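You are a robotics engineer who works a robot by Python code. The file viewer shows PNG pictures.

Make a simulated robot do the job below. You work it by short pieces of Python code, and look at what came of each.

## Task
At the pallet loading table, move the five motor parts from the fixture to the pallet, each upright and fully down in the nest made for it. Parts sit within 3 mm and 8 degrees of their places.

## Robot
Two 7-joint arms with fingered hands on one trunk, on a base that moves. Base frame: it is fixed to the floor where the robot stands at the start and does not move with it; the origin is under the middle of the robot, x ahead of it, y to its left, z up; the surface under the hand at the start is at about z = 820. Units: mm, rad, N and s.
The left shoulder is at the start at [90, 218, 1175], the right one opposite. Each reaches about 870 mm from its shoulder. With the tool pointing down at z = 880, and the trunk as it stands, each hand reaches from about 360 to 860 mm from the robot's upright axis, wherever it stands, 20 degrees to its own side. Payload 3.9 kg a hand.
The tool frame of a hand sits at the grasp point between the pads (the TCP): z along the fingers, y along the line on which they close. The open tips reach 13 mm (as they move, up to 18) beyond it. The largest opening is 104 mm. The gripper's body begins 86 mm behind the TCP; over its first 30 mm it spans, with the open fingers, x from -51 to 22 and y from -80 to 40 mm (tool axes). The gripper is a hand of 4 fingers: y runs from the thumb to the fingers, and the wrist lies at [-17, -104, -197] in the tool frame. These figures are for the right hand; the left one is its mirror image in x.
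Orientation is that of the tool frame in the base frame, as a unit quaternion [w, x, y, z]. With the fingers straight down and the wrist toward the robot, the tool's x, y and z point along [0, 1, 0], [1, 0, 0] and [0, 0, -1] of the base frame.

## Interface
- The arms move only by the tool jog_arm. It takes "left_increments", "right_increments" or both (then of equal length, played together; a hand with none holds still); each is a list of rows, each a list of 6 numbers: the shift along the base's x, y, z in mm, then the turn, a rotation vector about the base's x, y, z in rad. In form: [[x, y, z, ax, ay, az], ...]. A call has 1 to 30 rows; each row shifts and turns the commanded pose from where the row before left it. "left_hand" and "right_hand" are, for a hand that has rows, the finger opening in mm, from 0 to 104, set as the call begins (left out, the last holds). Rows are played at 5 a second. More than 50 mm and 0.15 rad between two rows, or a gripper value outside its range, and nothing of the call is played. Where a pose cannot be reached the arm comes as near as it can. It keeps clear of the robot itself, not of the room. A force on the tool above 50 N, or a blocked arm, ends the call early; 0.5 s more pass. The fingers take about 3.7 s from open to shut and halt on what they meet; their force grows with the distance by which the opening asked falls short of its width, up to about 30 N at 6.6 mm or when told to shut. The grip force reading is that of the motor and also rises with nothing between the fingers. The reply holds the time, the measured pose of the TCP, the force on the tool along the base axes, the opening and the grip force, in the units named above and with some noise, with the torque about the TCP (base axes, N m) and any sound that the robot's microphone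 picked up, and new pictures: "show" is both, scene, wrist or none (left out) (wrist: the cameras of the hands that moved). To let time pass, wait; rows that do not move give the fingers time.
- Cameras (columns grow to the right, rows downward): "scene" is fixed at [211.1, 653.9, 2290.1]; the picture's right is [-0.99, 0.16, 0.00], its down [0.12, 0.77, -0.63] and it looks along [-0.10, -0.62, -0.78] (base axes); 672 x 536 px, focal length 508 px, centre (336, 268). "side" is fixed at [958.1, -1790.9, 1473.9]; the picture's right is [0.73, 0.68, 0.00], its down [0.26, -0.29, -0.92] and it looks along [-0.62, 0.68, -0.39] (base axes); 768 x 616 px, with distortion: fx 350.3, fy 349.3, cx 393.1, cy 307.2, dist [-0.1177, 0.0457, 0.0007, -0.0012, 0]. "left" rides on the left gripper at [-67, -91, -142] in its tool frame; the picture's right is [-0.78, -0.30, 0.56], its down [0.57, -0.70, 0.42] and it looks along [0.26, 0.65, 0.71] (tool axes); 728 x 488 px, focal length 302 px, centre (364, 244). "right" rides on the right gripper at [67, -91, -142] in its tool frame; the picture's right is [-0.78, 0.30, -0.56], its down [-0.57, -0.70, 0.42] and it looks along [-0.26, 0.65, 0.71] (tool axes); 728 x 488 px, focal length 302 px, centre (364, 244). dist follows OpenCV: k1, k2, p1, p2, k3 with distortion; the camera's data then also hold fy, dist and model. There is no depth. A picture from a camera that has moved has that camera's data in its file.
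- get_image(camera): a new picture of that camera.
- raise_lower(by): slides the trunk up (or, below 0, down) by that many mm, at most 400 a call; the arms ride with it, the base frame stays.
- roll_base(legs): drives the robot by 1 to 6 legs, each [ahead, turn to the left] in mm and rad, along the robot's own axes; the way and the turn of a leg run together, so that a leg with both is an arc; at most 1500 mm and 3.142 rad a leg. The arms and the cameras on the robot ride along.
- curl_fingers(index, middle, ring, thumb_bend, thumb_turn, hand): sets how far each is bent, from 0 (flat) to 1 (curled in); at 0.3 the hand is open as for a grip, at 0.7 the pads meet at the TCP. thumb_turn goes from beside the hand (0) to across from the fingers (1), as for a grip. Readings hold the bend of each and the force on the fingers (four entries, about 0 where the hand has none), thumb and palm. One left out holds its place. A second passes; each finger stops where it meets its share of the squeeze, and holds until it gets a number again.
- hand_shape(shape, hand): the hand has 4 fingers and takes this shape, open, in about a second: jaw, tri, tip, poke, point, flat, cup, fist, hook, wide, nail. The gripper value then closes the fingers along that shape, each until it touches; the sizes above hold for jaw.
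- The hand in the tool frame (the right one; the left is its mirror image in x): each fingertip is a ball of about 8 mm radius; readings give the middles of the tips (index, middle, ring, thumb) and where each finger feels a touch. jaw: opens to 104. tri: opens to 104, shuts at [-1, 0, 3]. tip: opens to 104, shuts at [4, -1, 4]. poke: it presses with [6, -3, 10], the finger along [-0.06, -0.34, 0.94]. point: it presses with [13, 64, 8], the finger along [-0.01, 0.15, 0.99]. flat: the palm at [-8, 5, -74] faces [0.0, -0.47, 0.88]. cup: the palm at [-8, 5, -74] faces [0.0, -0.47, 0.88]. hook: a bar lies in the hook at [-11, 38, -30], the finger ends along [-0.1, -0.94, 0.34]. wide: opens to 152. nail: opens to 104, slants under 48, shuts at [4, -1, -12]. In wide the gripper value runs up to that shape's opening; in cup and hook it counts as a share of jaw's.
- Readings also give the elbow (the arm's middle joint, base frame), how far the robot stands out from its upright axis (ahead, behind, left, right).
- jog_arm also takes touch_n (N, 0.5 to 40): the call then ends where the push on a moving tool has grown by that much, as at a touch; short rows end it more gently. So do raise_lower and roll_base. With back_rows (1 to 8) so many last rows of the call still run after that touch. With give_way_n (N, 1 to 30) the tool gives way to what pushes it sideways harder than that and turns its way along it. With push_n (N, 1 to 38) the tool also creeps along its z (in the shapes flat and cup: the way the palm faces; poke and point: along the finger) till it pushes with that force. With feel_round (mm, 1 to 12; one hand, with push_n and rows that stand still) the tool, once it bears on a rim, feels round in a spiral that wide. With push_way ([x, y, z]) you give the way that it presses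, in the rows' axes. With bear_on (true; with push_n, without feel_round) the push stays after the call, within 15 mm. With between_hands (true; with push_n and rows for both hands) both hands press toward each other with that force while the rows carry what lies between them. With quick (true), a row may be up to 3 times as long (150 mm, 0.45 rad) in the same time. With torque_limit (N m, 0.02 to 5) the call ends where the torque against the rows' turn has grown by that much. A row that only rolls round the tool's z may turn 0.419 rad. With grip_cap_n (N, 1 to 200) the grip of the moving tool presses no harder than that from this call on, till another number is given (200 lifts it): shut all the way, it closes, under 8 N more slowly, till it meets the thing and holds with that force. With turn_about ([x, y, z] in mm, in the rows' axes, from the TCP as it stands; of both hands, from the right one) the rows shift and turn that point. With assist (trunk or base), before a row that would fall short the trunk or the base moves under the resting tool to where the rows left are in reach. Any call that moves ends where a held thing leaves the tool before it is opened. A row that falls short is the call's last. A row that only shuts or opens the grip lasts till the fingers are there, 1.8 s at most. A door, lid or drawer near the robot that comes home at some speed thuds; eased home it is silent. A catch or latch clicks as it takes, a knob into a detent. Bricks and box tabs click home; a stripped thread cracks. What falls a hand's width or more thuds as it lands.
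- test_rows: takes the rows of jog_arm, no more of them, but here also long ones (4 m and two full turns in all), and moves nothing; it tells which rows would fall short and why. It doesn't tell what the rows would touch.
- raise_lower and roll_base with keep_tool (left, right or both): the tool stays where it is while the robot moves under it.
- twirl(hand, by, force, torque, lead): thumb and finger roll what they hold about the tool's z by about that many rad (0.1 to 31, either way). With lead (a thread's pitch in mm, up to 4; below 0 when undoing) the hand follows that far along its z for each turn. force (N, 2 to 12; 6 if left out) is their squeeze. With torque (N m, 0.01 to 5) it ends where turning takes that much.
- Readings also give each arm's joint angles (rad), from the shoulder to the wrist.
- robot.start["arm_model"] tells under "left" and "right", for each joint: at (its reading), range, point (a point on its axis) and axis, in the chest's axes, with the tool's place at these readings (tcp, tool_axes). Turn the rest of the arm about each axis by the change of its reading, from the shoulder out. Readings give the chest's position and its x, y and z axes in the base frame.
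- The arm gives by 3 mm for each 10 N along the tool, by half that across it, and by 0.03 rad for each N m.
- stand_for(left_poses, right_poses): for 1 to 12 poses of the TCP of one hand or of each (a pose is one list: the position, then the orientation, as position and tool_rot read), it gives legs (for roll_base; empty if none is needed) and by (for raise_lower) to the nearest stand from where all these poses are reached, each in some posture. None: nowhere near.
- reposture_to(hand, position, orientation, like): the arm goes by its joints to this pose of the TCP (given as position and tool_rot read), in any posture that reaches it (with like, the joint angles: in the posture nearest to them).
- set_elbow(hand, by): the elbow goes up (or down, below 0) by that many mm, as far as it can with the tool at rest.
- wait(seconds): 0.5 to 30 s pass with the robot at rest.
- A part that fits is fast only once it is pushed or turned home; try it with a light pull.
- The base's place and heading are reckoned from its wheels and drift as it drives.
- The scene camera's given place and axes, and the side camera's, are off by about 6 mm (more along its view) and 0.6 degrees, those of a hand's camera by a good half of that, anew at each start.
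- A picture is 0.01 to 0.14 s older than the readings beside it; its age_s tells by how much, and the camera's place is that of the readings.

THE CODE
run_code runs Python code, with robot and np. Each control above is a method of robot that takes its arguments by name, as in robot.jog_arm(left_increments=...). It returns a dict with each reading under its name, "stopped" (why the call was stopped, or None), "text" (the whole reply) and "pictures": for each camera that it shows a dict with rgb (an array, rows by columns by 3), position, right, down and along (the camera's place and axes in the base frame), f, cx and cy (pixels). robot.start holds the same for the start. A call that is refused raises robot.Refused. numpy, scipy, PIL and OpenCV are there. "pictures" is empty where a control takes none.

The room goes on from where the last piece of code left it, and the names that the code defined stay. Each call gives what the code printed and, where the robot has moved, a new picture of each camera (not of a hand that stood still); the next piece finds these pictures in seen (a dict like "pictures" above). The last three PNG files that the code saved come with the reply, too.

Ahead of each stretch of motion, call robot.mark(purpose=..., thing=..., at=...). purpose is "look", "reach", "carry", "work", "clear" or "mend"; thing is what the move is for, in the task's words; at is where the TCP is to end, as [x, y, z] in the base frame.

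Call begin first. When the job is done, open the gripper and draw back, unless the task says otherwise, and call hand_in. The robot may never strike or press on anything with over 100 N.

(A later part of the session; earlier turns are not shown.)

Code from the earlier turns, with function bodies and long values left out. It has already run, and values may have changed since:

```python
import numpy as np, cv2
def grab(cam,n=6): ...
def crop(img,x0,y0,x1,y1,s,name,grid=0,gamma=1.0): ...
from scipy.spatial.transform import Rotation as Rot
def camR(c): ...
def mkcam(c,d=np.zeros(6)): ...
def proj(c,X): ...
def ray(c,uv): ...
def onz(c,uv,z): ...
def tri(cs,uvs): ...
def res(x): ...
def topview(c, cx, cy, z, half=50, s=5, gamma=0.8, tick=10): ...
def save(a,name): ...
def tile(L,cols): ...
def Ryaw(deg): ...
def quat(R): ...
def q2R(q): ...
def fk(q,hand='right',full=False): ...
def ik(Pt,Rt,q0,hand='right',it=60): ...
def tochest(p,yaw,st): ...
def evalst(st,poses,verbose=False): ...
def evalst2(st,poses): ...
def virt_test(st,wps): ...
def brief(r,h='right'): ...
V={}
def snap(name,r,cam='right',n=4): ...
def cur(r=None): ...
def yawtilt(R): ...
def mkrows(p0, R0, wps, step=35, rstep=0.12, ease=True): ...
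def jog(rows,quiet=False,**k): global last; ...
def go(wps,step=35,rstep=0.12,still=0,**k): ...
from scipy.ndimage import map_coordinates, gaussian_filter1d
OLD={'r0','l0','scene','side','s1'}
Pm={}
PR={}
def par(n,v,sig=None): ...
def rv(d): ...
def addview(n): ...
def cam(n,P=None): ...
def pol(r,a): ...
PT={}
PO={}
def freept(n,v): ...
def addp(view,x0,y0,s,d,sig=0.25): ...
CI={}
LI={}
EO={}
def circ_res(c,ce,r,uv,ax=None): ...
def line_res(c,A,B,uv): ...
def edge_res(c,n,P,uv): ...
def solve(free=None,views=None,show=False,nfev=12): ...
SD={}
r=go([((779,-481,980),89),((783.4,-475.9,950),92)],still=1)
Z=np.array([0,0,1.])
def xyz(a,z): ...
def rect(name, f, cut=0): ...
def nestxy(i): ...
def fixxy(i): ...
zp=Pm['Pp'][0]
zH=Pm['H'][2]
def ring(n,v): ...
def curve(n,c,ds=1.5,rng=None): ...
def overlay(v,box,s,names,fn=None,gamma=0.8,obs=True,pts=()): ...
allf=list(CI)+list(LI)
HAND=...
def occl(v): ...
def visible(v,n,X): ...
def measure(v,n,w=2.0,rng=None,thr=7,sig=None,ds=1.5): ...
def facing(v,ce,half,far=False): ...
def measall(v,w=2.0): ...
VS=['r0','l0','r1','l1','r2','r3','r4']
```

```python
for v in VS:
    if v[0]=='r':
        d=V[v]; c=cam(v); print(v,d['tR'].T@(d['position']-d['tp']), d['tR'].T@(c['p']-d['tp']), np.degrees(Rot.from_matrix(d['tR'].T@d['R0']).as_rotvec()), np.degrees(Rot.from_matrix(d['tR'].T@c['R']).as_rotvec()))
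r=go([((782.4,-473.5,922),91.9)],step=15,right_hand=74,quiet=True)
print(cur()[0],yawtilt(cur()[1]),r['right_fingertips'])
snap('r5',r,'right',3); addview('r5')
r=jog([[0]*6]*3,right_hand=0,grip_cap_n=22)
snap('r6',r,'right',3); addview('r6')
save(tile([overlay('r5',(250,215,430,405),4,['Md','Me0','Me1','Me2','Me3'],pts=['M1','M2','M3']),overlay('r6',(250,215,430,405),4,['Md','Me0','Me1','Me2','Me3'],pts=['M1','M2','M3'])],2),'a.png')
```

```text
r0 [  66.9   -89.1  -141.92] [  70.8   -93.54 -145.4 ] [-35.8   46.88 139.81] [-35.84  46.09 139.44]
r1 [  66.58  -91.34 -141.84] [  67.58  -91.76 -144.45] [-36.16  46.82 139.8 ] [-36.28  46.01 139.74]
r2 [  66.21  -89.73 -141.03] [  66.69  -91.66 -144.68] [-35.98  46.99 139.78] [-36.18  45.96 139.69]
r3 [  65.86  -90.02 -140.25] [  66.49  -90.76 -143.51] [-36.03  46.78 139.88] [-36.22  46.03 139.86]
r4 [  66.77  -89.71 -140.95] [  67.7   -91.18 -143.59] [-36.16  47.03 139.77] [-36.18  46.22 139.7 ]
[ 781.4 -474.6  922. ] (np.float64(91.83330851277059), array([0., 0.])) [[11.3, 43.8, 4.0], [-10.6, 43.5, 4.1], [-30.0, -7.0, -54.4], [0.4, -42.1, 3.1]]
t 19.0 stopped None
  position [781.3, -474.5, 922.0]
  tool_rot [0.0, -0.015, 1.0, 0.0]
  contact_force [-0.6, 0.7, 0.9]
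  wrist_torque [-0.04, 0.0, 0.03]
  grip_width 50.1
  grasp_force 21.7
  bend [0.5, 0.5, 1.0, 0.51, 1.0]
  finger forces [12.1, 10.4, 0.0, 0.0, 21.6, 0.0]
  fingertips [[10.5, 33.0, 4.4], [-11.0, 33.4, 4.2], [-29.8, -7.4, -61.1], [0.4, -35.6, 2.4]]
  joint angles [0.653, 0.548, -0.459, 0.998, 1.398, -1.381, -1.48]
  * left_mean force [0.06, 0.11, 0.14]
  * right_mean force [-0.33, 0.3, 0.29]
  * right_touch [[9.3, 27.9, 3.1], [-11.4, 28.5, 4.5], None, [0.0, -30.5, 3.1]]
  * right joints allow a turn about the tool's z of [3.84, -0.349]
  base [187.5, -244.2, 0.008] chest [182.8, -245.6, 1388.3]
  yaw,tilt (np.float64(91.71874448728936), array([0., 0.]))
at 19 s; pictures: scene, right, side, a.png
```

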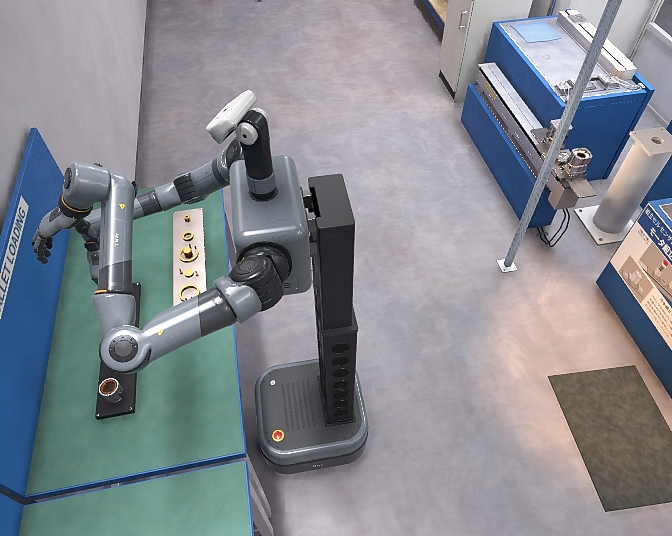

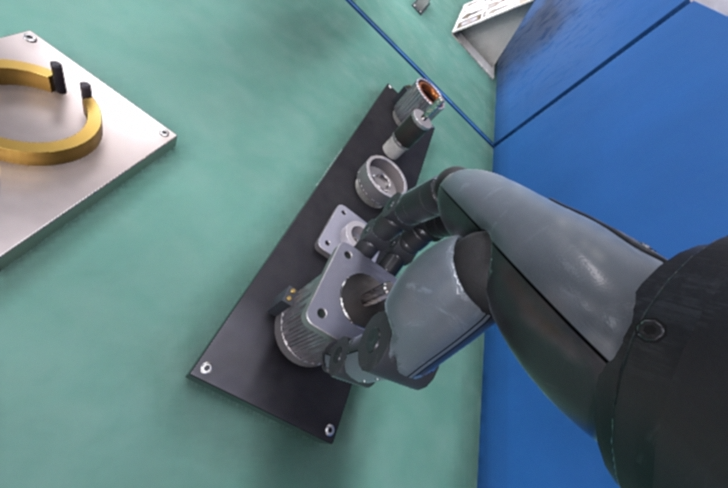

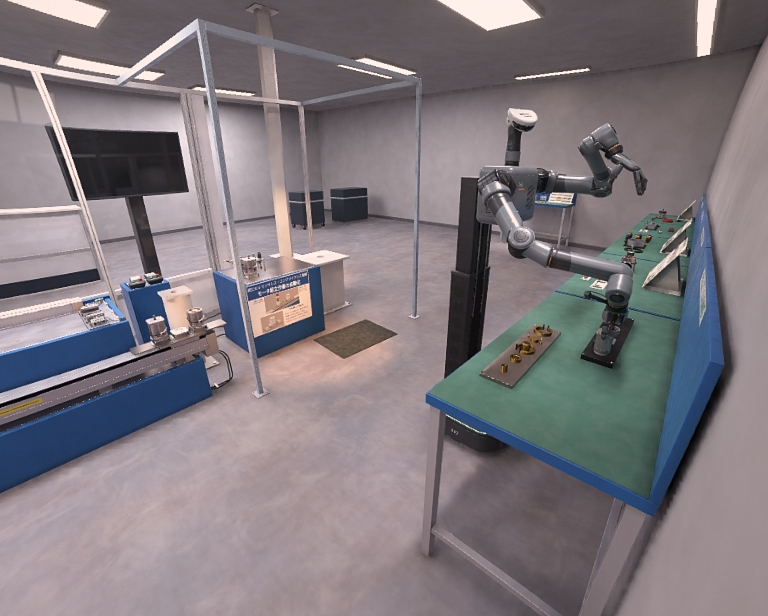

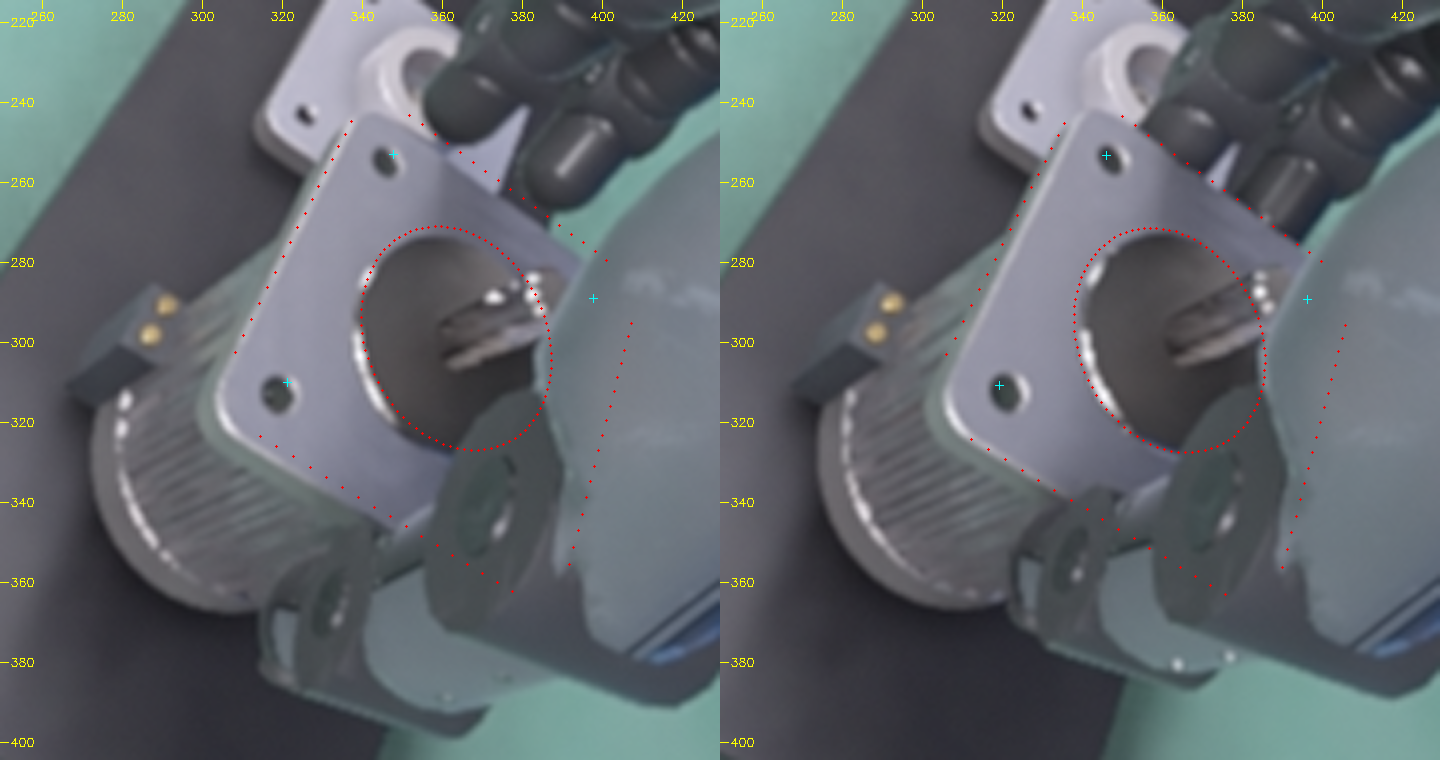

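```python
robot.mark(purpose='carry',thing='motor',at=[551,-454,914])
r=jog([[0,0,d,0,0,0] for d in (3,6,9,9,5)]+[[0]*6]*2)
snap('r7',r,'right',3); addview('r7')
save(tile([overlay(v,(250,215,430,405),4,[]) for v in('r6','r7')],2),'a.png')
```

```text
t 20.9 stopped None
  position [783.0, -474.7, 953.0]
  tool_rot [-0.001, -0.016, 1.0, 0.0]
  contact_force [0.5, 0.6, -7.7]
  wrist_torque [-0.03, 0.0, -0.03]
  grip_width 48.7
  grasp_force 21.8
  bend [0.5, 0.5, 1.0, 0.51, 1.0]
  finger forces [10.7, 10.1, 0.0, 0.1, 20.9, 0.0]
  fingertips [[10.5, 33.0, 4.4], [-11.0, 33.4, 4.2], [-29.9, -4.7, -64.3], [0.4, -35.6, 2.4]]
  joint angles [0.632, 0.593, -0.433, 1.121, 1.405, -1.429, -1.401]
  * left_mean force [0.3, -0.25, -0.22]
  * right_mean force [0.16, 0.02, -7.05]
  * right_touch [[9.8, 28.0, 3.0], [-10.5, 28.4, 3.0], None, [0.2, -29.9, 3.5]]
  * right joints allow a turn about the tool's z of [4.014, -0.524]
  base [187.6, -244.2, 0.008] chest [183.5, -245.7, 1388.2]
  yaw,tilt (np.float64(91.83330668024584), array([-0.  ,  0.11]))
at 21 s; pictures: scene, right, side, a.png
```

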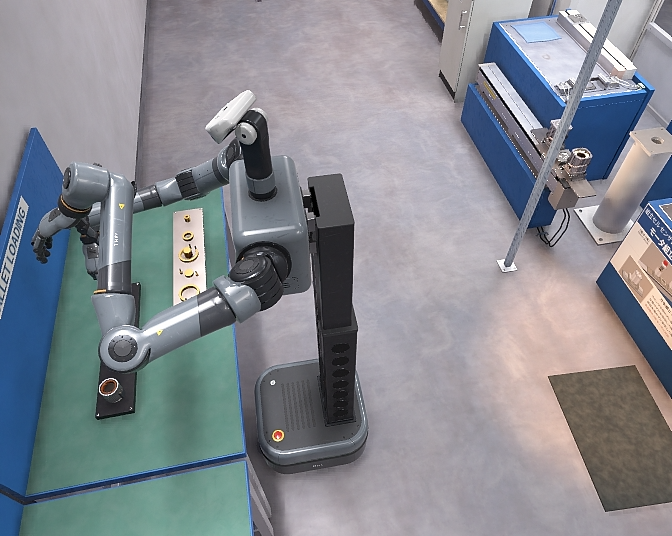

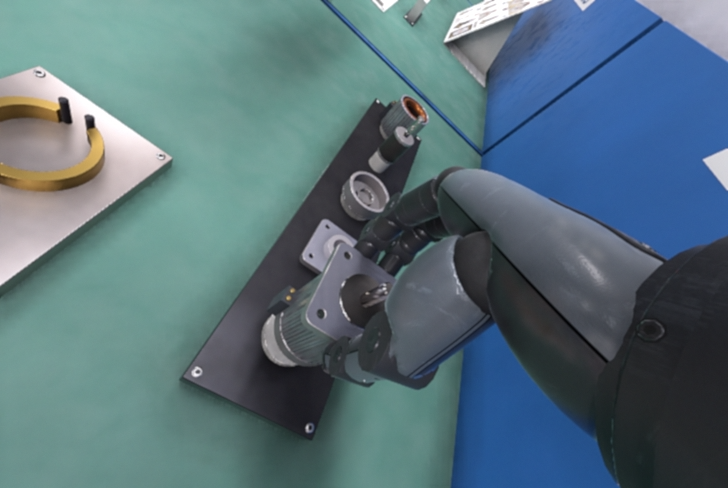

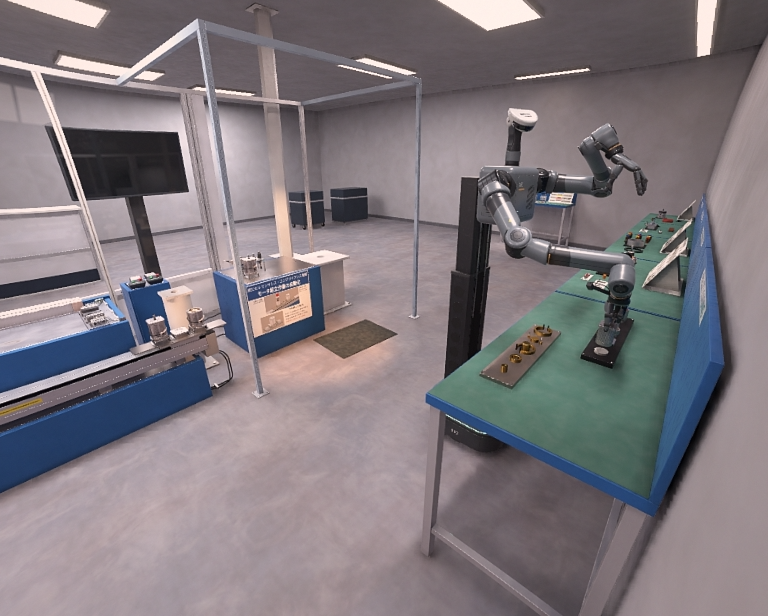

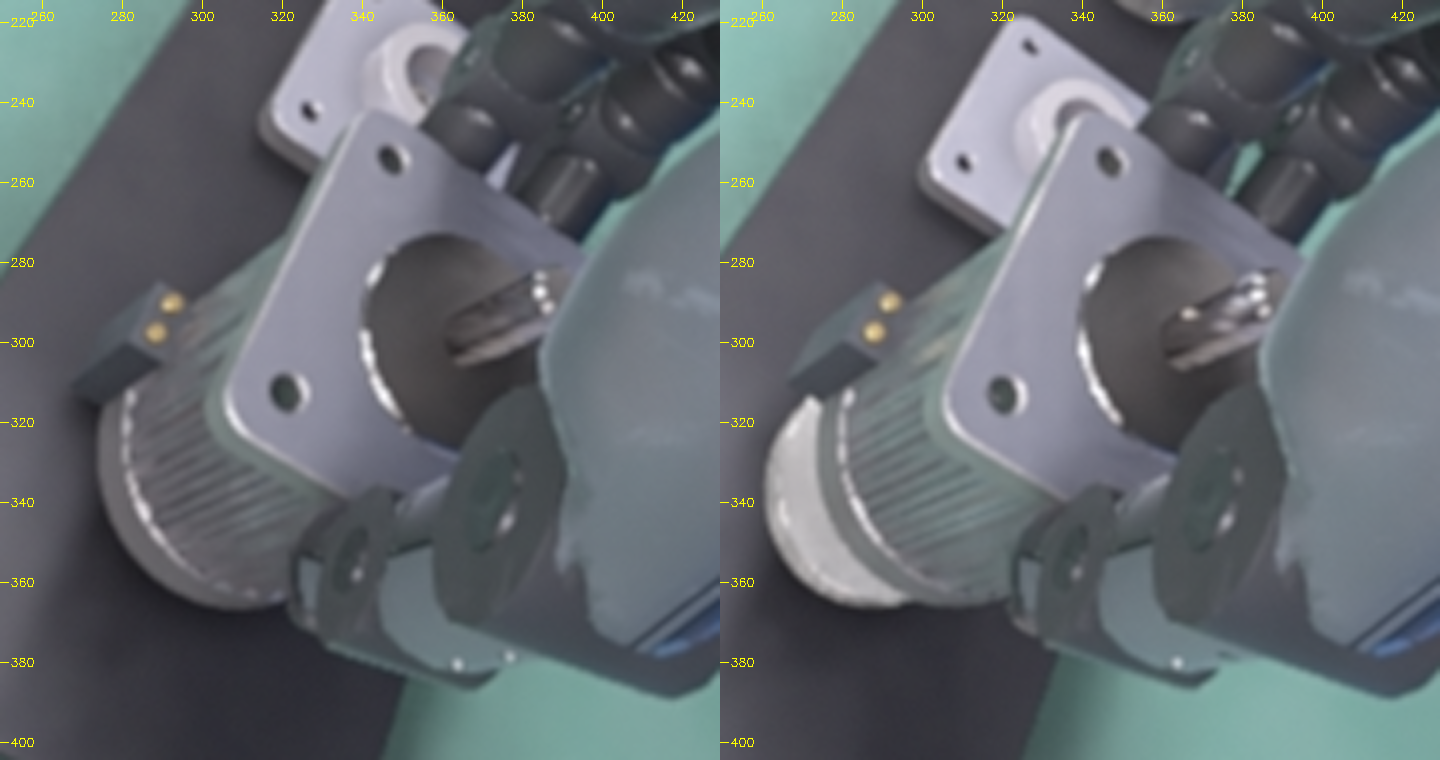

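```python
r=go([((575,-456.5,955),11),((551.3,-454,944),1.8)],step=28,rstep=0.12,still=2)
snap('r8',r,'right',4); addview('r8')
overlay('r8',(220,215,430,425),6,['NMi','NMo'],'a.png',pts=['mkN','mkF']);
```

```text
t 24.5 stopped None
  position [550.6, -451.1, 945.5]
  tool_rot [-0.002, 0.696, 0.718, 0.0]
  contact_force [0.1, -0.6, -7.4]
  wrist_torque [0.01, -0.01, -0.01]
  grip_width 48.3
  grasp_force 22.2
  bend [0.5, 0.5, 1.0, 0.51, 1.0]
  finger forces [10.6, 10.7, 0.0, 0.1, 21.3, 0.0]
  fingertips [[10.5, 33.0, 4.4], [-10.5, 33.1, 3.4], [-29.8, -4.4, -63.2], [-1.1, -35.2, 2.7]]
  joint angles [-0.595, 0.271, -0.407, 2.264, -0.169, -1.009, 0.353]
  * left_mean force [-0.44, -0.19, 0.11]
  * right_mean force [-0.16, -0.34, -7.44]
  * right_touch [[10.1, 28.4, 3.0], [-10.4, 28.0, 3.8], None, [-0.3, -30.1, 2.7]]
  * right joints allow a turn about the tool's z of [0.349, -5.236]
  base [187.6, -244.2, 0.008] chest [183.3, -245.9, 1388.2]
  yaw,tilt (np.float64(1.7829807866548897), array([0.16, 0.16]))
at 24 s; pictures: scene, right, side, a.png
```

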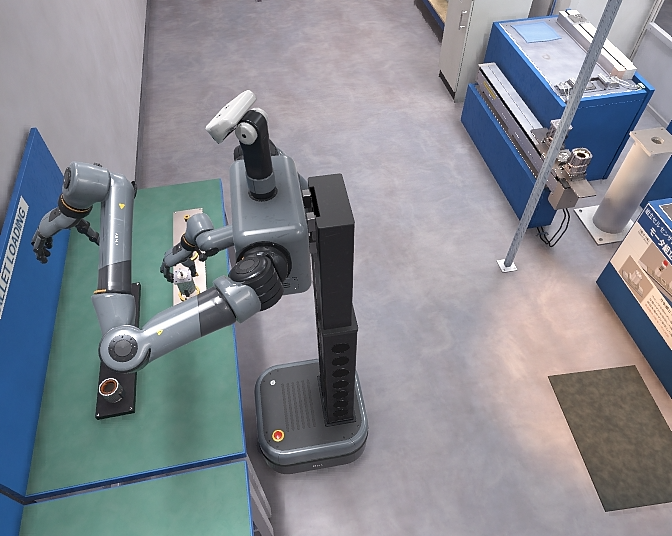

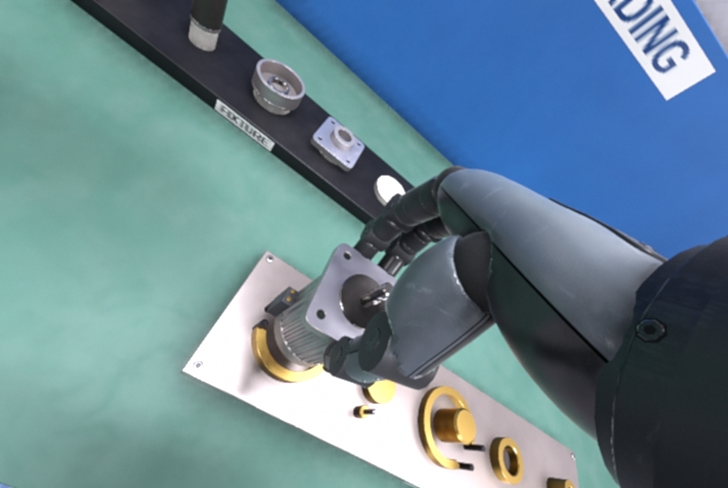

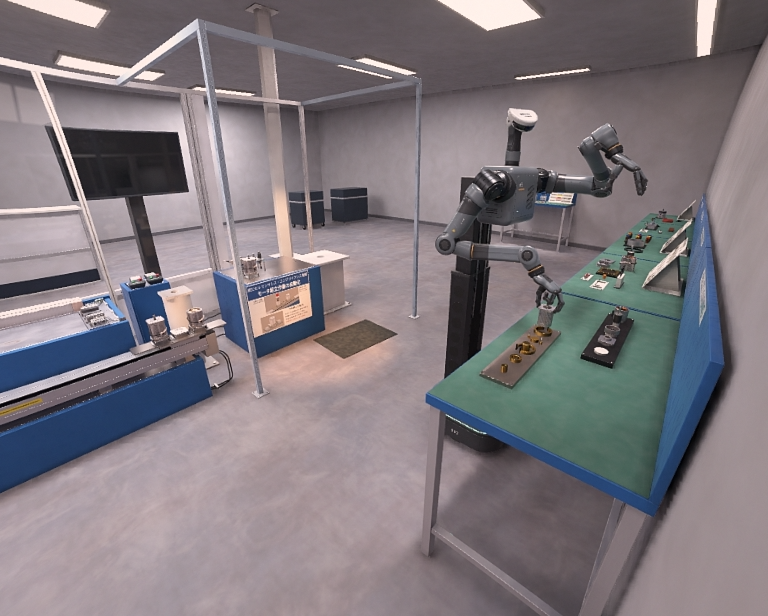

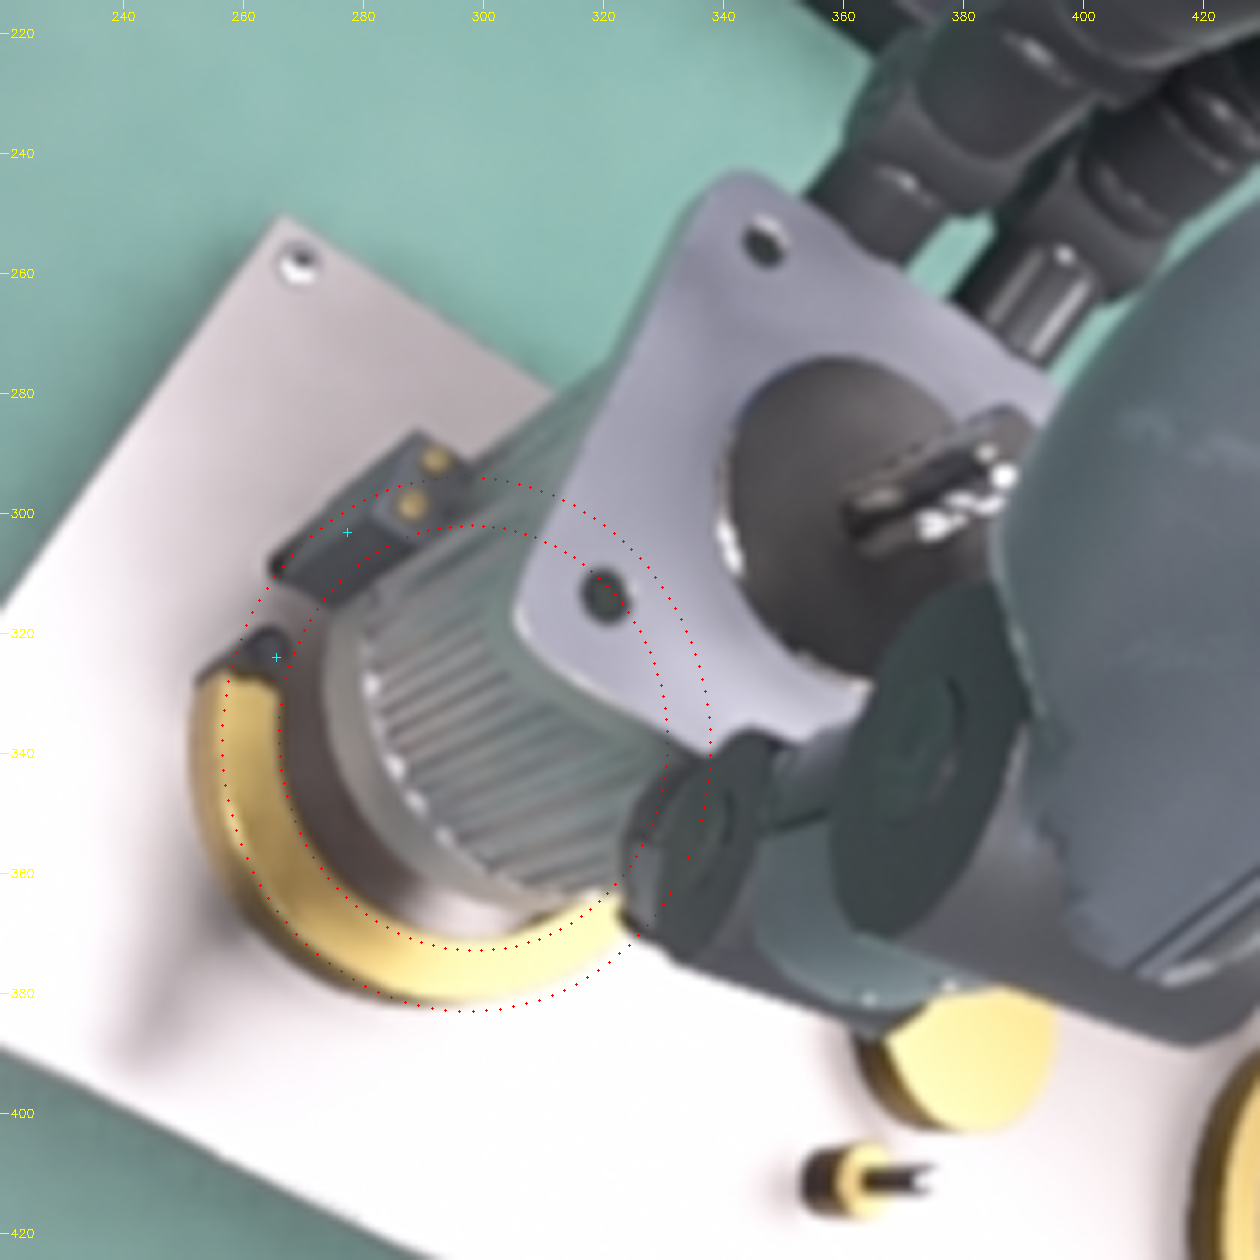

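```python
RV=[v for v in V if V[v]['cam']=='right']
MP=np.mean([V[v]['tR'].T@(V[v]['position']-V[v]['tp']) for v in RV],0)
MR=Rot.from_matrix([V[v]['tR'].T@camR(V[v]) for v in RV]).mean().as_matrix(); print(MP)
def addview(n,state=None,closed=False):
    d=V[n]; d['R0']=camR(d)
    if d['cam']=='right':
        d.setdefault('pos_rep',d['position'].copy())
        d['position']=0.8*(d['tp']+d['tR']@MP)+0.2*d['pos_rep']
        d['R0']=Rot.from_matrix([d['tR']@MR,camR(d)]).mean([0.65,0.35]).as_matrix()
    if d['cam'] in('left','right'): par('v_'+n,np.zeros(6),[1.0]*3+[0.15]*3 if (n in OLD or d['cam']=='left') else [0.5]*3+[0.08]*3)
    if state is not None: d['state']=dict(state)
    if closed: d['hand']=HANDC
HANDC=np.array([(728,488),(600,488),(590,430),(495,335),(440,382),(420,394),(385,385),(365,392),(330,380),(312,385),(310,355),(335,332),(358,330),(372,305),(381,290),(374,268),(350,250),(354,222),(385,185),(440,160),(500,165),(660,245),(728,225)])
for v in RV+['l1','l2']: addview(v)
for v in['r5','r6','r7','r8']: V[v]['hand']=HANDC
def heldocc(v,r,z0,z1): 
    p=V[v]['tp']; return (p[0],p[1],p[2]+z0,p[2]+z1,r,'g')
for v in['r6','r7','r8']:
    V[v]['state']={'M':'held'}; p=V[v]['tp']+V[v]['tR']@[33,0,0]
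    V[v]['occ']=[heldocc(v,31,-80,0),heldocc(v,41,-7,2),(p[0],p[1],p[2]-80,p[2]-40,9,'g')]
addp('r8',220,215,6,dict(P2=(299,263),mkN=(267,647)),0.5)
addp('r5',250,215,4,dict(M1=(388,162),M3=(280,394),Mt1=(167,305),Mt2=(150,335),H3=(307,115)))
addp('r6',250,215,4,dict(H3=(310,111))); addp('r7',250,215,4,dict(H3=(964-720,162),H1=(1030-720,46)))
par('Mb',[-77,28],[3,0.3]); CI['Mb']=lambda P:(P['M'][:3]+Z*P['Mb'][0],P['Mb'][1])
VS=['r0','l0','r1','l1','r2','r3','r4','r5','r6','r7','r8']
def fitview(v,ws=(4,2.5,1.5)):
    for w in ws: measall(v,w); solve(['v_'+v],[v])
    print(v,Pm['v_'+v])
for v in['r5','r6','r7','r8']: V[v]['skip']=['NSi','NSo','NCi','NCo']
solve()
for v in['r5','r6','r7','r8']: fitview(v)
V['r8']['skip']=[]
for w in(2.5,1.5):
    for v in VS: measall(v,w)
    for v in['r4','r5']: measure(v,'Mb',w,rng=[(200,290)])
    solve()
solve(show=[n for n in Pm if not n.startswith(('he_s','in_','Bush','Disc'))])
overlay('r8',(340,370,600,488),5,allf+['NPo'],'a.png',pts=['pinN']); overlay('r5',(250,215,430,405),6,allf+['Mb'],'b.png');
```

```text
[  66.15  -90.18 -141.44]
r5 [0.6  0.04 0.1  0.13 0.08 0.06]
r6 [-0.2   0.55 -0.15  0.08 -0.01  0.03]
r7 [-0.49  0.39 -1.15  0.05  0.05  0.03]
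r8 [-0.1   0.14 -0.14  0.03  0.12  0.08]
he_left [-0.96  6.09  0.7  -0.01  0.06  0.14] +- [1.13 1.06 1.26 0.12 0.12 0.11]
he_right [ 0.71 -0.18 -3.03 -0.44 -0.06 -0.38] +- [0.84 0.7  1.03 0.07 0.06 0.08]
drift [-2.1   6.41  0.38] +- [1.01 1.02 0.11]
v_r1 [-0.14 -0.43 -0.05 -0.06 -0.02 -0.04] +- [0.34 0.33 0.28 0.04 0.04 0.03]
v_l1 [-0.33  1.27  0.2   0.05  0.02 -0.02] +- [0.81 0.83 0.82 0.11 0.11 0.11]
v_r0 [ 0.44 -0.35 -0.72 -0.03 -0.05 -0.01] +- [0.77 0.81 0.65 0.07 0.06 0.08]
v_l0 [ 0.13 -0.01 -0.06 -0.06  0.    0.08] +- [0.83 0.87 0.87 0.11 0.11 0.11]
v_r2 [ 0.28  0.23 -0.52 -0.06 -0.01 -0.12] +- [0.34 0.33 0.28 0.04 0.05 0.03]
v_l2 [0. 0. 0. 0. 0. 0.] +- [1.   1.   1.   0.15 0.15 0.15]
v_r3 [ 0.32  0.02  0.77 -0.09  0.    0.04] +- [0.28 0.23 0.23 0.03 0.04 0.03]
H [ 779.06 -382.75  855.93    1.93] +- [0.4  0.43 1.46 0.13]
M [ 782.58 -474.61  922.66    1.95] +- [0.41 0.41 1.43 0.12]
rh [29.7] +- [0.06]
Fs [ 775.44 -291.11  840.97    2.06   48.01  238.02] +- [0.53 0.52 1.54 0.1  0.25 0.42]
Ps [ 557.69 -638.68  835.66    1.99   50.91  238.1 ] +- [0.47 0.47 1.51 0.1  0.23 0.43]
Rtip [ 772.5  -198.32  934.74] +- [0.67 0.63 1.47]
St1 [739.1  -92.91 880.83] +- [1.   0.79 1.64]
St2 [ 737.24 -100.94  880.46] +- [0.98 0.77 1.63]
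Mtip [ 782.17 -474.46  946.7 ] +- [0.43 0.44 1.44]
Mt1 [ 750.72 -472.81  879.69] +- [0.39 0.4  1.48]
Mt2 [ 750.88 -478.94  879.68] +- [0.4  0.4  1.48]
pinN [ 526.16 -537.23  859.78] +- [0.39 0.48 1.94]
pinF [ 583.03 -555.79  859.99] +- [0.44 0.49 2.38]
mkN [ 540.64 -423.05  857.52] +- [0.36 0.4  1.5 ]
mkF [ 559.83 -422.46  857.62] +- [0.42 0.5  1.59]
v_r4 [-0.74 -0.01  0.28  0.04 -0.07 -0.01] +- [0.24 0.25 0.23 0.04 0.03 0.03]
Pp [833.86  57.69 244.92] +- [1.47 0.09 0.37]
Fp [838.95  55.44 245.31] +- [1.49 0.32 0.42]
hs [29.44] +- [0.05]
NM [ 551.35 -454.69  847.97   28.6    35.82] +- [0.31 0.33 1.46 0.05 0.06]
NS [ 558.12 -639.18  843.02   28.21   36.  ] +- [2.65 6.52 6.43 0.74 0.94]
NC [ 560.64 -729.91  846.14   14.14   21.58] +- [0.6  0.56 1.47 0.07 0.08]
NR [ 564.19 -822.66  855.55    4.12   10.96] +- [0.74 0.69 1.47 0.08 0.07]
NF [ 553.95 -545.71  847.06    0.     15.78] +- [0.59 0.64 1.72 9.53 0.17]
C [ 776.05 -290.63  870.53   24.16   28.46] +- [0.46 0.49 1.46 0.06 0.06]
R [ 772.78 -198.51  903.2     4.     14.87] +- [0.56 0.59 1.44 9.53 0.06]
S [ 769.56 -106.54  896.06   25.17   27.09] +- [0.68 0.7  1.46 0.09 0.09]
Hb [10.77  9.01 14.96] +- [0.06 0.04 0.04]
Md [ 0.95 17.03] +- [0.08 0.05]
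NP [ 557.7  -637.98  866.      0.     14.  ] +- [9.53 9.53 9.53 9.53 9.53]
v_r5 [ 0.7  -0.19  0.36  0.1   0.04  0.04] +- [0.24 0.26 0.24 0.04 0.04 0.03]
v_r6 [-0.08  0.29  0.1   0.03 -0.05  0.  ] +- [0.26 0.27 0.24 0.04 0.04 0.03]
v_r7 [-0.49  0.15 -0.88  0.01  0.02  0.  ] +- [0.26 0.27 0.24 0.04 0.04 0.03]
v_r8 [ 0.08  0.01 -0.04 -0.01  0.1   0.03] +- [0.37 0.37 0.32 0.04 0.04 0.03]
Mb [-74.44  28.18] +- [0.62 0.19]
  out r5 H3 [-0.65  0.01]
at 24 s; pictures: a.png, b.png
```

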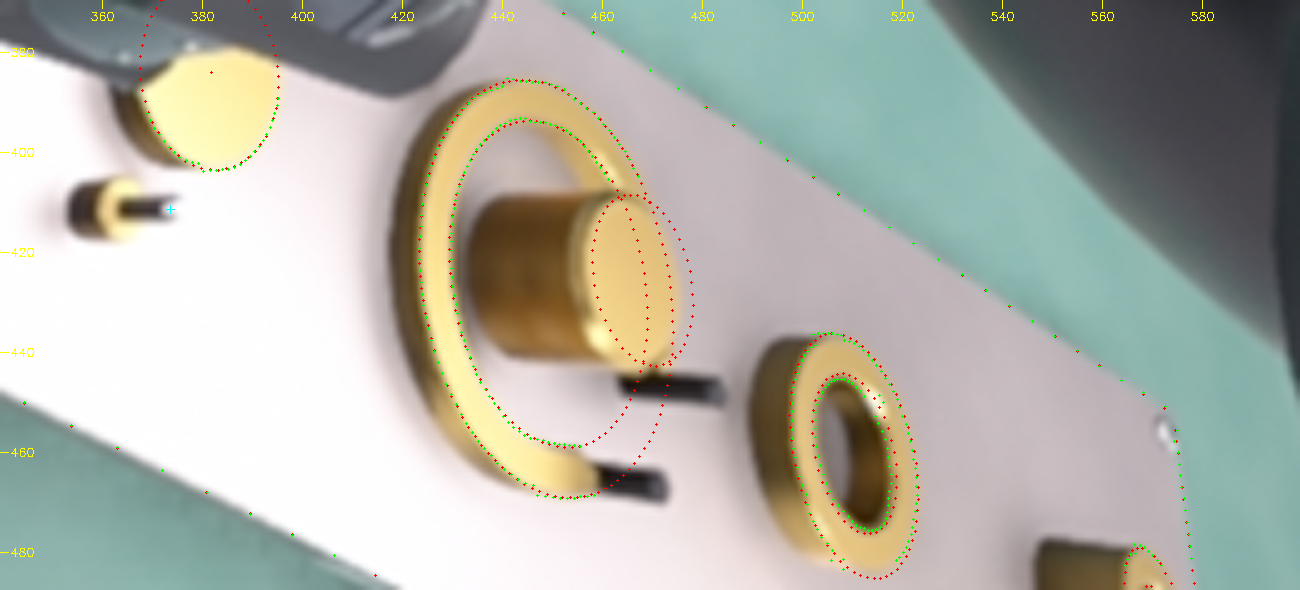

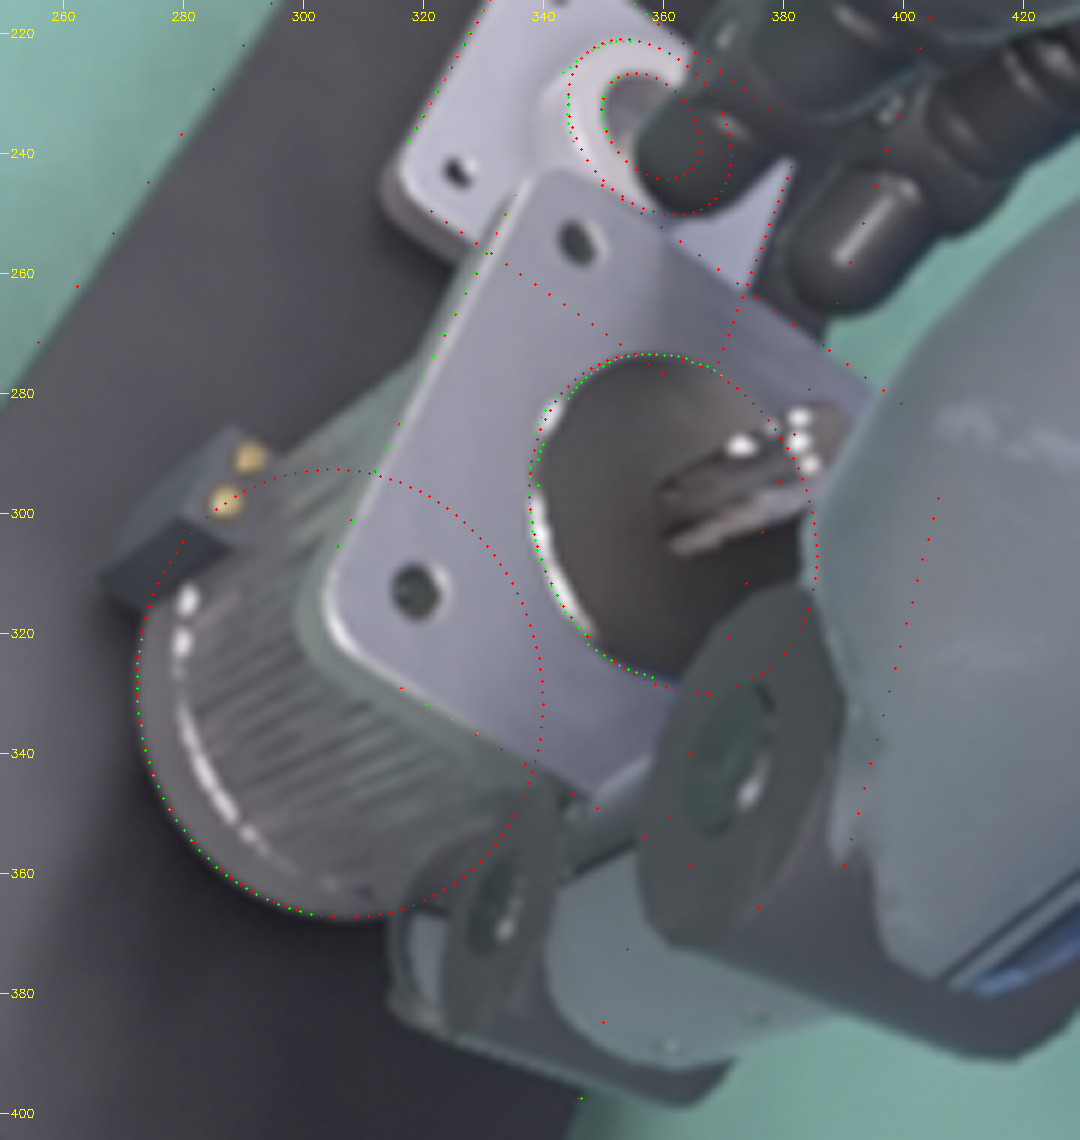

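```python
GG={}
def held(v,vref,feats,pts={},sig=(1.5,1.5,0.5,1,1,1.5),ws=(3,2,1.3),init=None,mu=None):
    c,c0=cam(v),cam(vref); R=c['R']@c0['R'].T; t=c['p']-R@c0['p']; o=V[v]['tp']+V[v]['tR']@[0,-1,3.5]; g='g_'+v
    par(g,np.zeros(6) if mu is None else mu,sig)
    if init is not None: Pm[g]=np.array(init,float)
    def G(P,X): return o+rv(P[g][3:])@(R@X+t-o)+P[g][:3]
    def GR(P): return rv(P[g][3:])@R
    GG[v]=(G,GR); ya=np.degrees(np.arctan2(R[1,0],R[0,0])); names=[]
    for n in feats:
        m='g'+v+n; names.append(m)
        if n in CI: CI[m]=lambda P,n=n:(G(P,CI[n](P)[0]),CI[n](P)[1],GR(P)@Z)
        else: LI[m]=lambda P,c=None,n=n:tuple(G(P,X) for X in LI[n](P,dict(p=R.T@(rv(P[g][3:]).T@(c['p']-P[g][:3]-o)+o-t))))
    for n,(uv,sg) in pts.items():
        PT['g'+v+n]=lambda P,n=n:G(P,PT[n](P)); PO[(v,'g'+v+n)]=(np.array(uv),sg)
    if pts: solve([g],[v])
    for w in ws:
        for n,rg in feats.items():
            if rg is not None and n in CI: rg=[(a+ya,b+ya) for a,b in rg]
            measure(v,'g'+v+n,w,rng=rg)
        solve([g],[v])
    print(g,Pm[g],'+-',SD[g],'tilt(deg about x,y)',np.degrees(np.cross(Z,GR(Pm)@Z))[:2],'turned',round(np.degrees(np.arctan2(GR(Pm)[1,0],GR(Pm)[0,0])),2))
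    return names
def px(x0,y0,s,X,Y): return (x0+X/s-.5,y0+Y/s-.5)
def blob(v,uv,fn,r=3.0):
    im=V[v]['rgb']; uv=np.array(uv,float)
    for i in range(5):
        x0,y0=np.round(uv).astype(int)-7; a=fn(im[y0:y0+15,x0:x0+15]); Y,X=np.mgrid[y0:y0+15,x0:x0+15]
        d=np.hypot(X-uv[0],Y-uv[1]); m=np.clip(r+0.5-d,0,1); bg=np.median(a[(d>r)&(d<r+2)]); a=np.clip(a-bg-0.25*((a-bg)*m).max(),0,None)*m
        uv=np.array([(a*X).sum(),(a*Y).sum()])/a.sum()
    return uv
brass=lambda a:a[...,0]-a[...,2]; dark=lambda a:-a.mean(2)
for v in['r4','r5']:
    for n in['Mt1','Mt2']: PO[(v,n)]=(blob(v,PO[(v,n)][0],brass),0.2)
freept('Mk',onz(cam('r5'),px(250,215,6,98,579),847)[0]); PR['Mk']=(Pm['Mk'].copy(),np.array([9,9,0.5])); PO[('r5','Mk')]=(np.array(px(250,215,6,98,579)),0.4); print('key corner',Pm['Mk']-Pm['M'][:3])
solve()
MF={'Md':None,'Me2':None,'Me3':None,'Me1':None,'Mb':[(200,290)]}
pts={n:(blob('r8',PO[('r5',n)][0]+[0.7,0],brass),0.2) for n in['Mt1','Mt2']}
pts.update(M1=(px(220,215,6,765,243),0.4),M3=(px(220,215,6,607,596),0.4))
nm=held('r8','r5',MF,pts,mu=[0,0,-0.4,0,0,0]); G=GG['r8'][0]
def motrep(v):
    G,GR=GG[v]; b=G(Pm,CI['Mb'](Pm)[0]); k=G(Pm,CI['Mb'](Pm)[0]+pol(32,Pm['M'][3]+180))
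    print('TCP',V[v]['tp'],'top',G(Pm,Pm['M'][:3]),'bottom',b,'err',b[:2]-Pm['NM'][:2],'key err',k[:2]-(Pm['mkN']+Pm['mkF'])[:2]/2)
motrep('r8')
overlay('r8',(240,235,410,395),7,nm+['NMi','NMo'],'a.png',pts=['gr8Mt1','gr8Mt2','gr8M1','gr8M3',G(Pm,Pm['Mk']),'mkN']);
```

```text
key corner [-34.42  -6.23 -75.66]
g_r8 [ 0.68 -1.11 -0.41  0.51 -0.32  0.9 ] +- [0.14 0.08 0.27 0.09 0.07 0.15] tilt(deg about x,y) [ 0.59 -0.08] turned -89.24
TCP [ 550.6 -451.1  945.5] top [ 550.81 -453.16  945.7 ] bottom [ 550.92 -452.39  871.26] err [-0.43  2.3 ] key err [-0.82  2.32]
at 24 s; pictures: a.png
```

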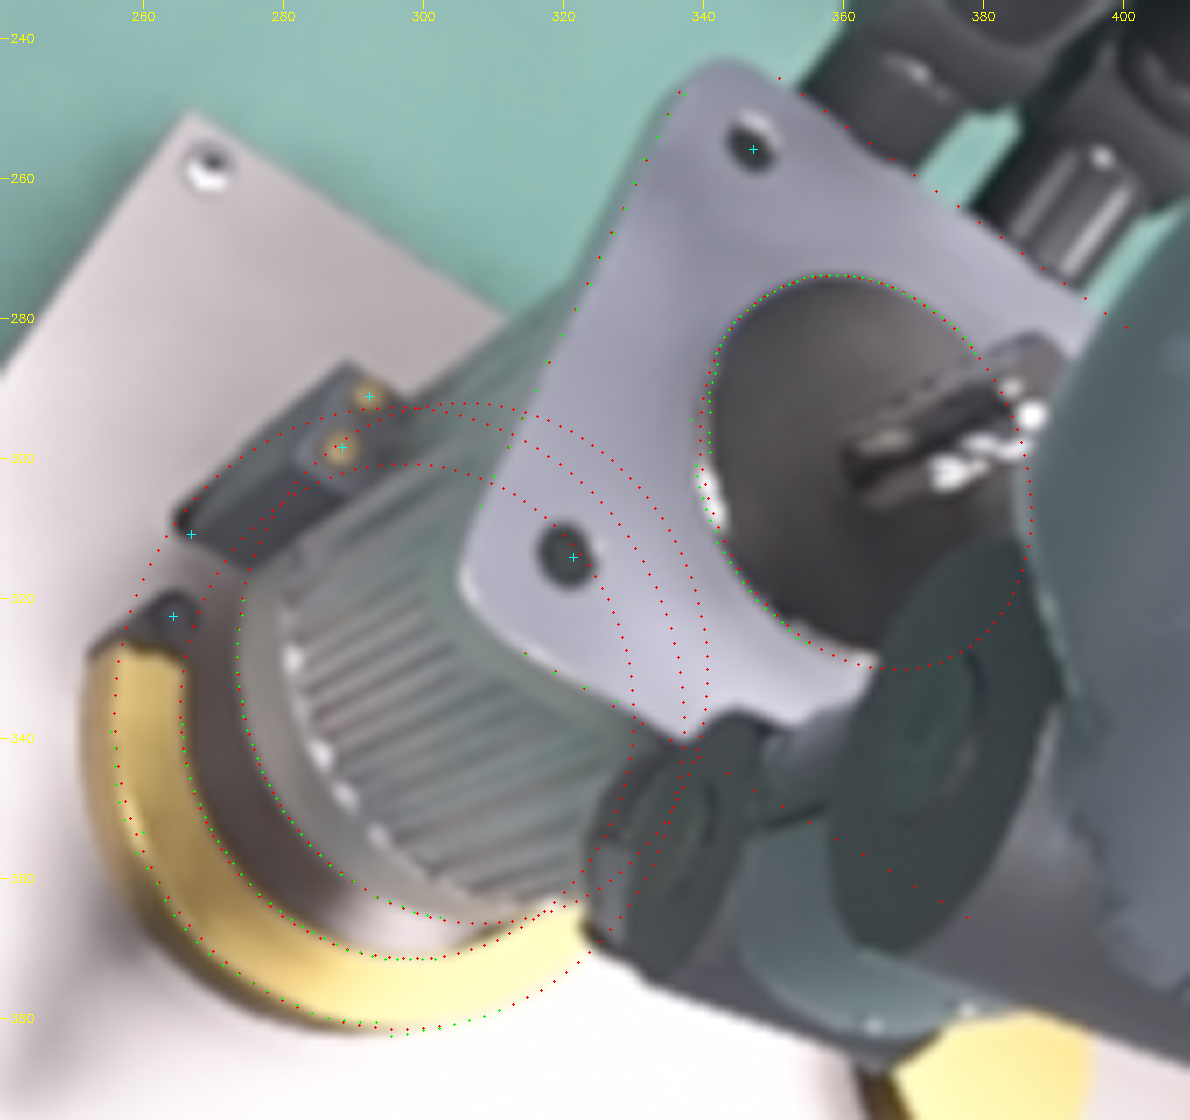

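```python
def nudge(d,rot=(0,0,0),n=2,still=2,**k):
    row=[float(a)/n for a in np.r_[d,np.radians(rot)]]
    return jog([row]*n+[[0]*6]*still,**k)
def motview(v,r):
    snap(v,r,'right',3); addview(v,{'M':'held'},True); p=V[v]['tp']+V[v]['tR']@[32,-1,0]; q=V[v]['tp']+V[v]['tR']@[-1,-1,0]
    V[v]['occ']=[(q[0],q[1],q[2]-77,q[2],30,'g'),(q[0],q[1],q[2]-7,q[2]+2,41,'g'),(p[0],p[1],p[2]-78,p[2]-40,9,'g')]
    fitview(v)
    pts={n:(blob(v,PO[('r8','gr8'+n)][0],brass),0.2) for n in['Mt1','Mt2']}
    sh=np.mean([pts[n][0]-PO[('r8','gr8'+n)][0] for n in pts],0); print('terminal shift px',sh)
    nm=held(v,'r5',MF,pts,mu=[0,0,-0.4,0,0,0],init=Pm['g_r8']); motrep(v)
    overlay(v,(240,235,410,395),7,nm+['NMi','NMo'],'a.png',pts=['g'+v+'Mt1','g'+v+'Mt2',GG[v][0](Pm,Pm['Mk']),'mkN','mkF'])
r=nudge([0.45,-1.8,-10],[-0.4,0,-0.7]); motview('r9',r)
```

```text
t 25.3 stopped None
  position [551.5, -453.1, 934.8]
  tool_rot [-0.001, 0.699, 0.715, -0.004]
  contact_force [0.0, 1.5, -6.6]
  wrist_torque [0.03, -0.02, 0.02]
  grip_width 48.7
  grasp_force 21.8
  bend [0.5, 0.5, 1.0, 0.51, 1.0]
  finger forces [11.1, 9.8, 0.0, 0.0, 20.8, 0.0]
  fingertips [[10.5, 33.0, 4.4], [-10.5, 33.1, 3.4], [-29.8, -4.4, -63.2], [-0.5, -34.6, 2.9]]
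  joint angles [-0.593, 0.264, -0.403, 2.232, -0.182, -0.986, 0.36]
  * left_mean force [0.0, -0.09, -0.26]
  * right_mean force [0.71, 0.09, -6.92]
  * right_touch [[10.2, 27.6, 3.8], [-11.2, 28.1, 4.1], None, [0.3, -30.3, 3.1]]
  * right joints allow a turn about the tool's z of [0.349, -5.236]
  base [187.6, -244.2, 0.008] chest [183.2, -245.8, 1388.1]
  yaw,tilt (np.float64(1.2957469685866638), array([-0.25,  0.4 ]))
r9 [ 0.51  0.81 -0.47  0.03  0.12  0.05]
terminal shift px [-0.21 -1.77]
g_r9 [ 0.5  -0.64 -0.27  1.02 -0.25 -0.69] +- [0.14 0.08 0.28 0.1  0.07 0.16] tilt(deg about x,y) [0.64 0.14] turned -91.34
TCP [ 551.5 -453.1  934.8] top [ 550.5  -455.7   935.66] bottom [ 550.31 -454.87  861.22] err [-1.03 -0.18] key err [-0.25 -0.12]
at 25 s; pictures: scene, right, side, a.png
```

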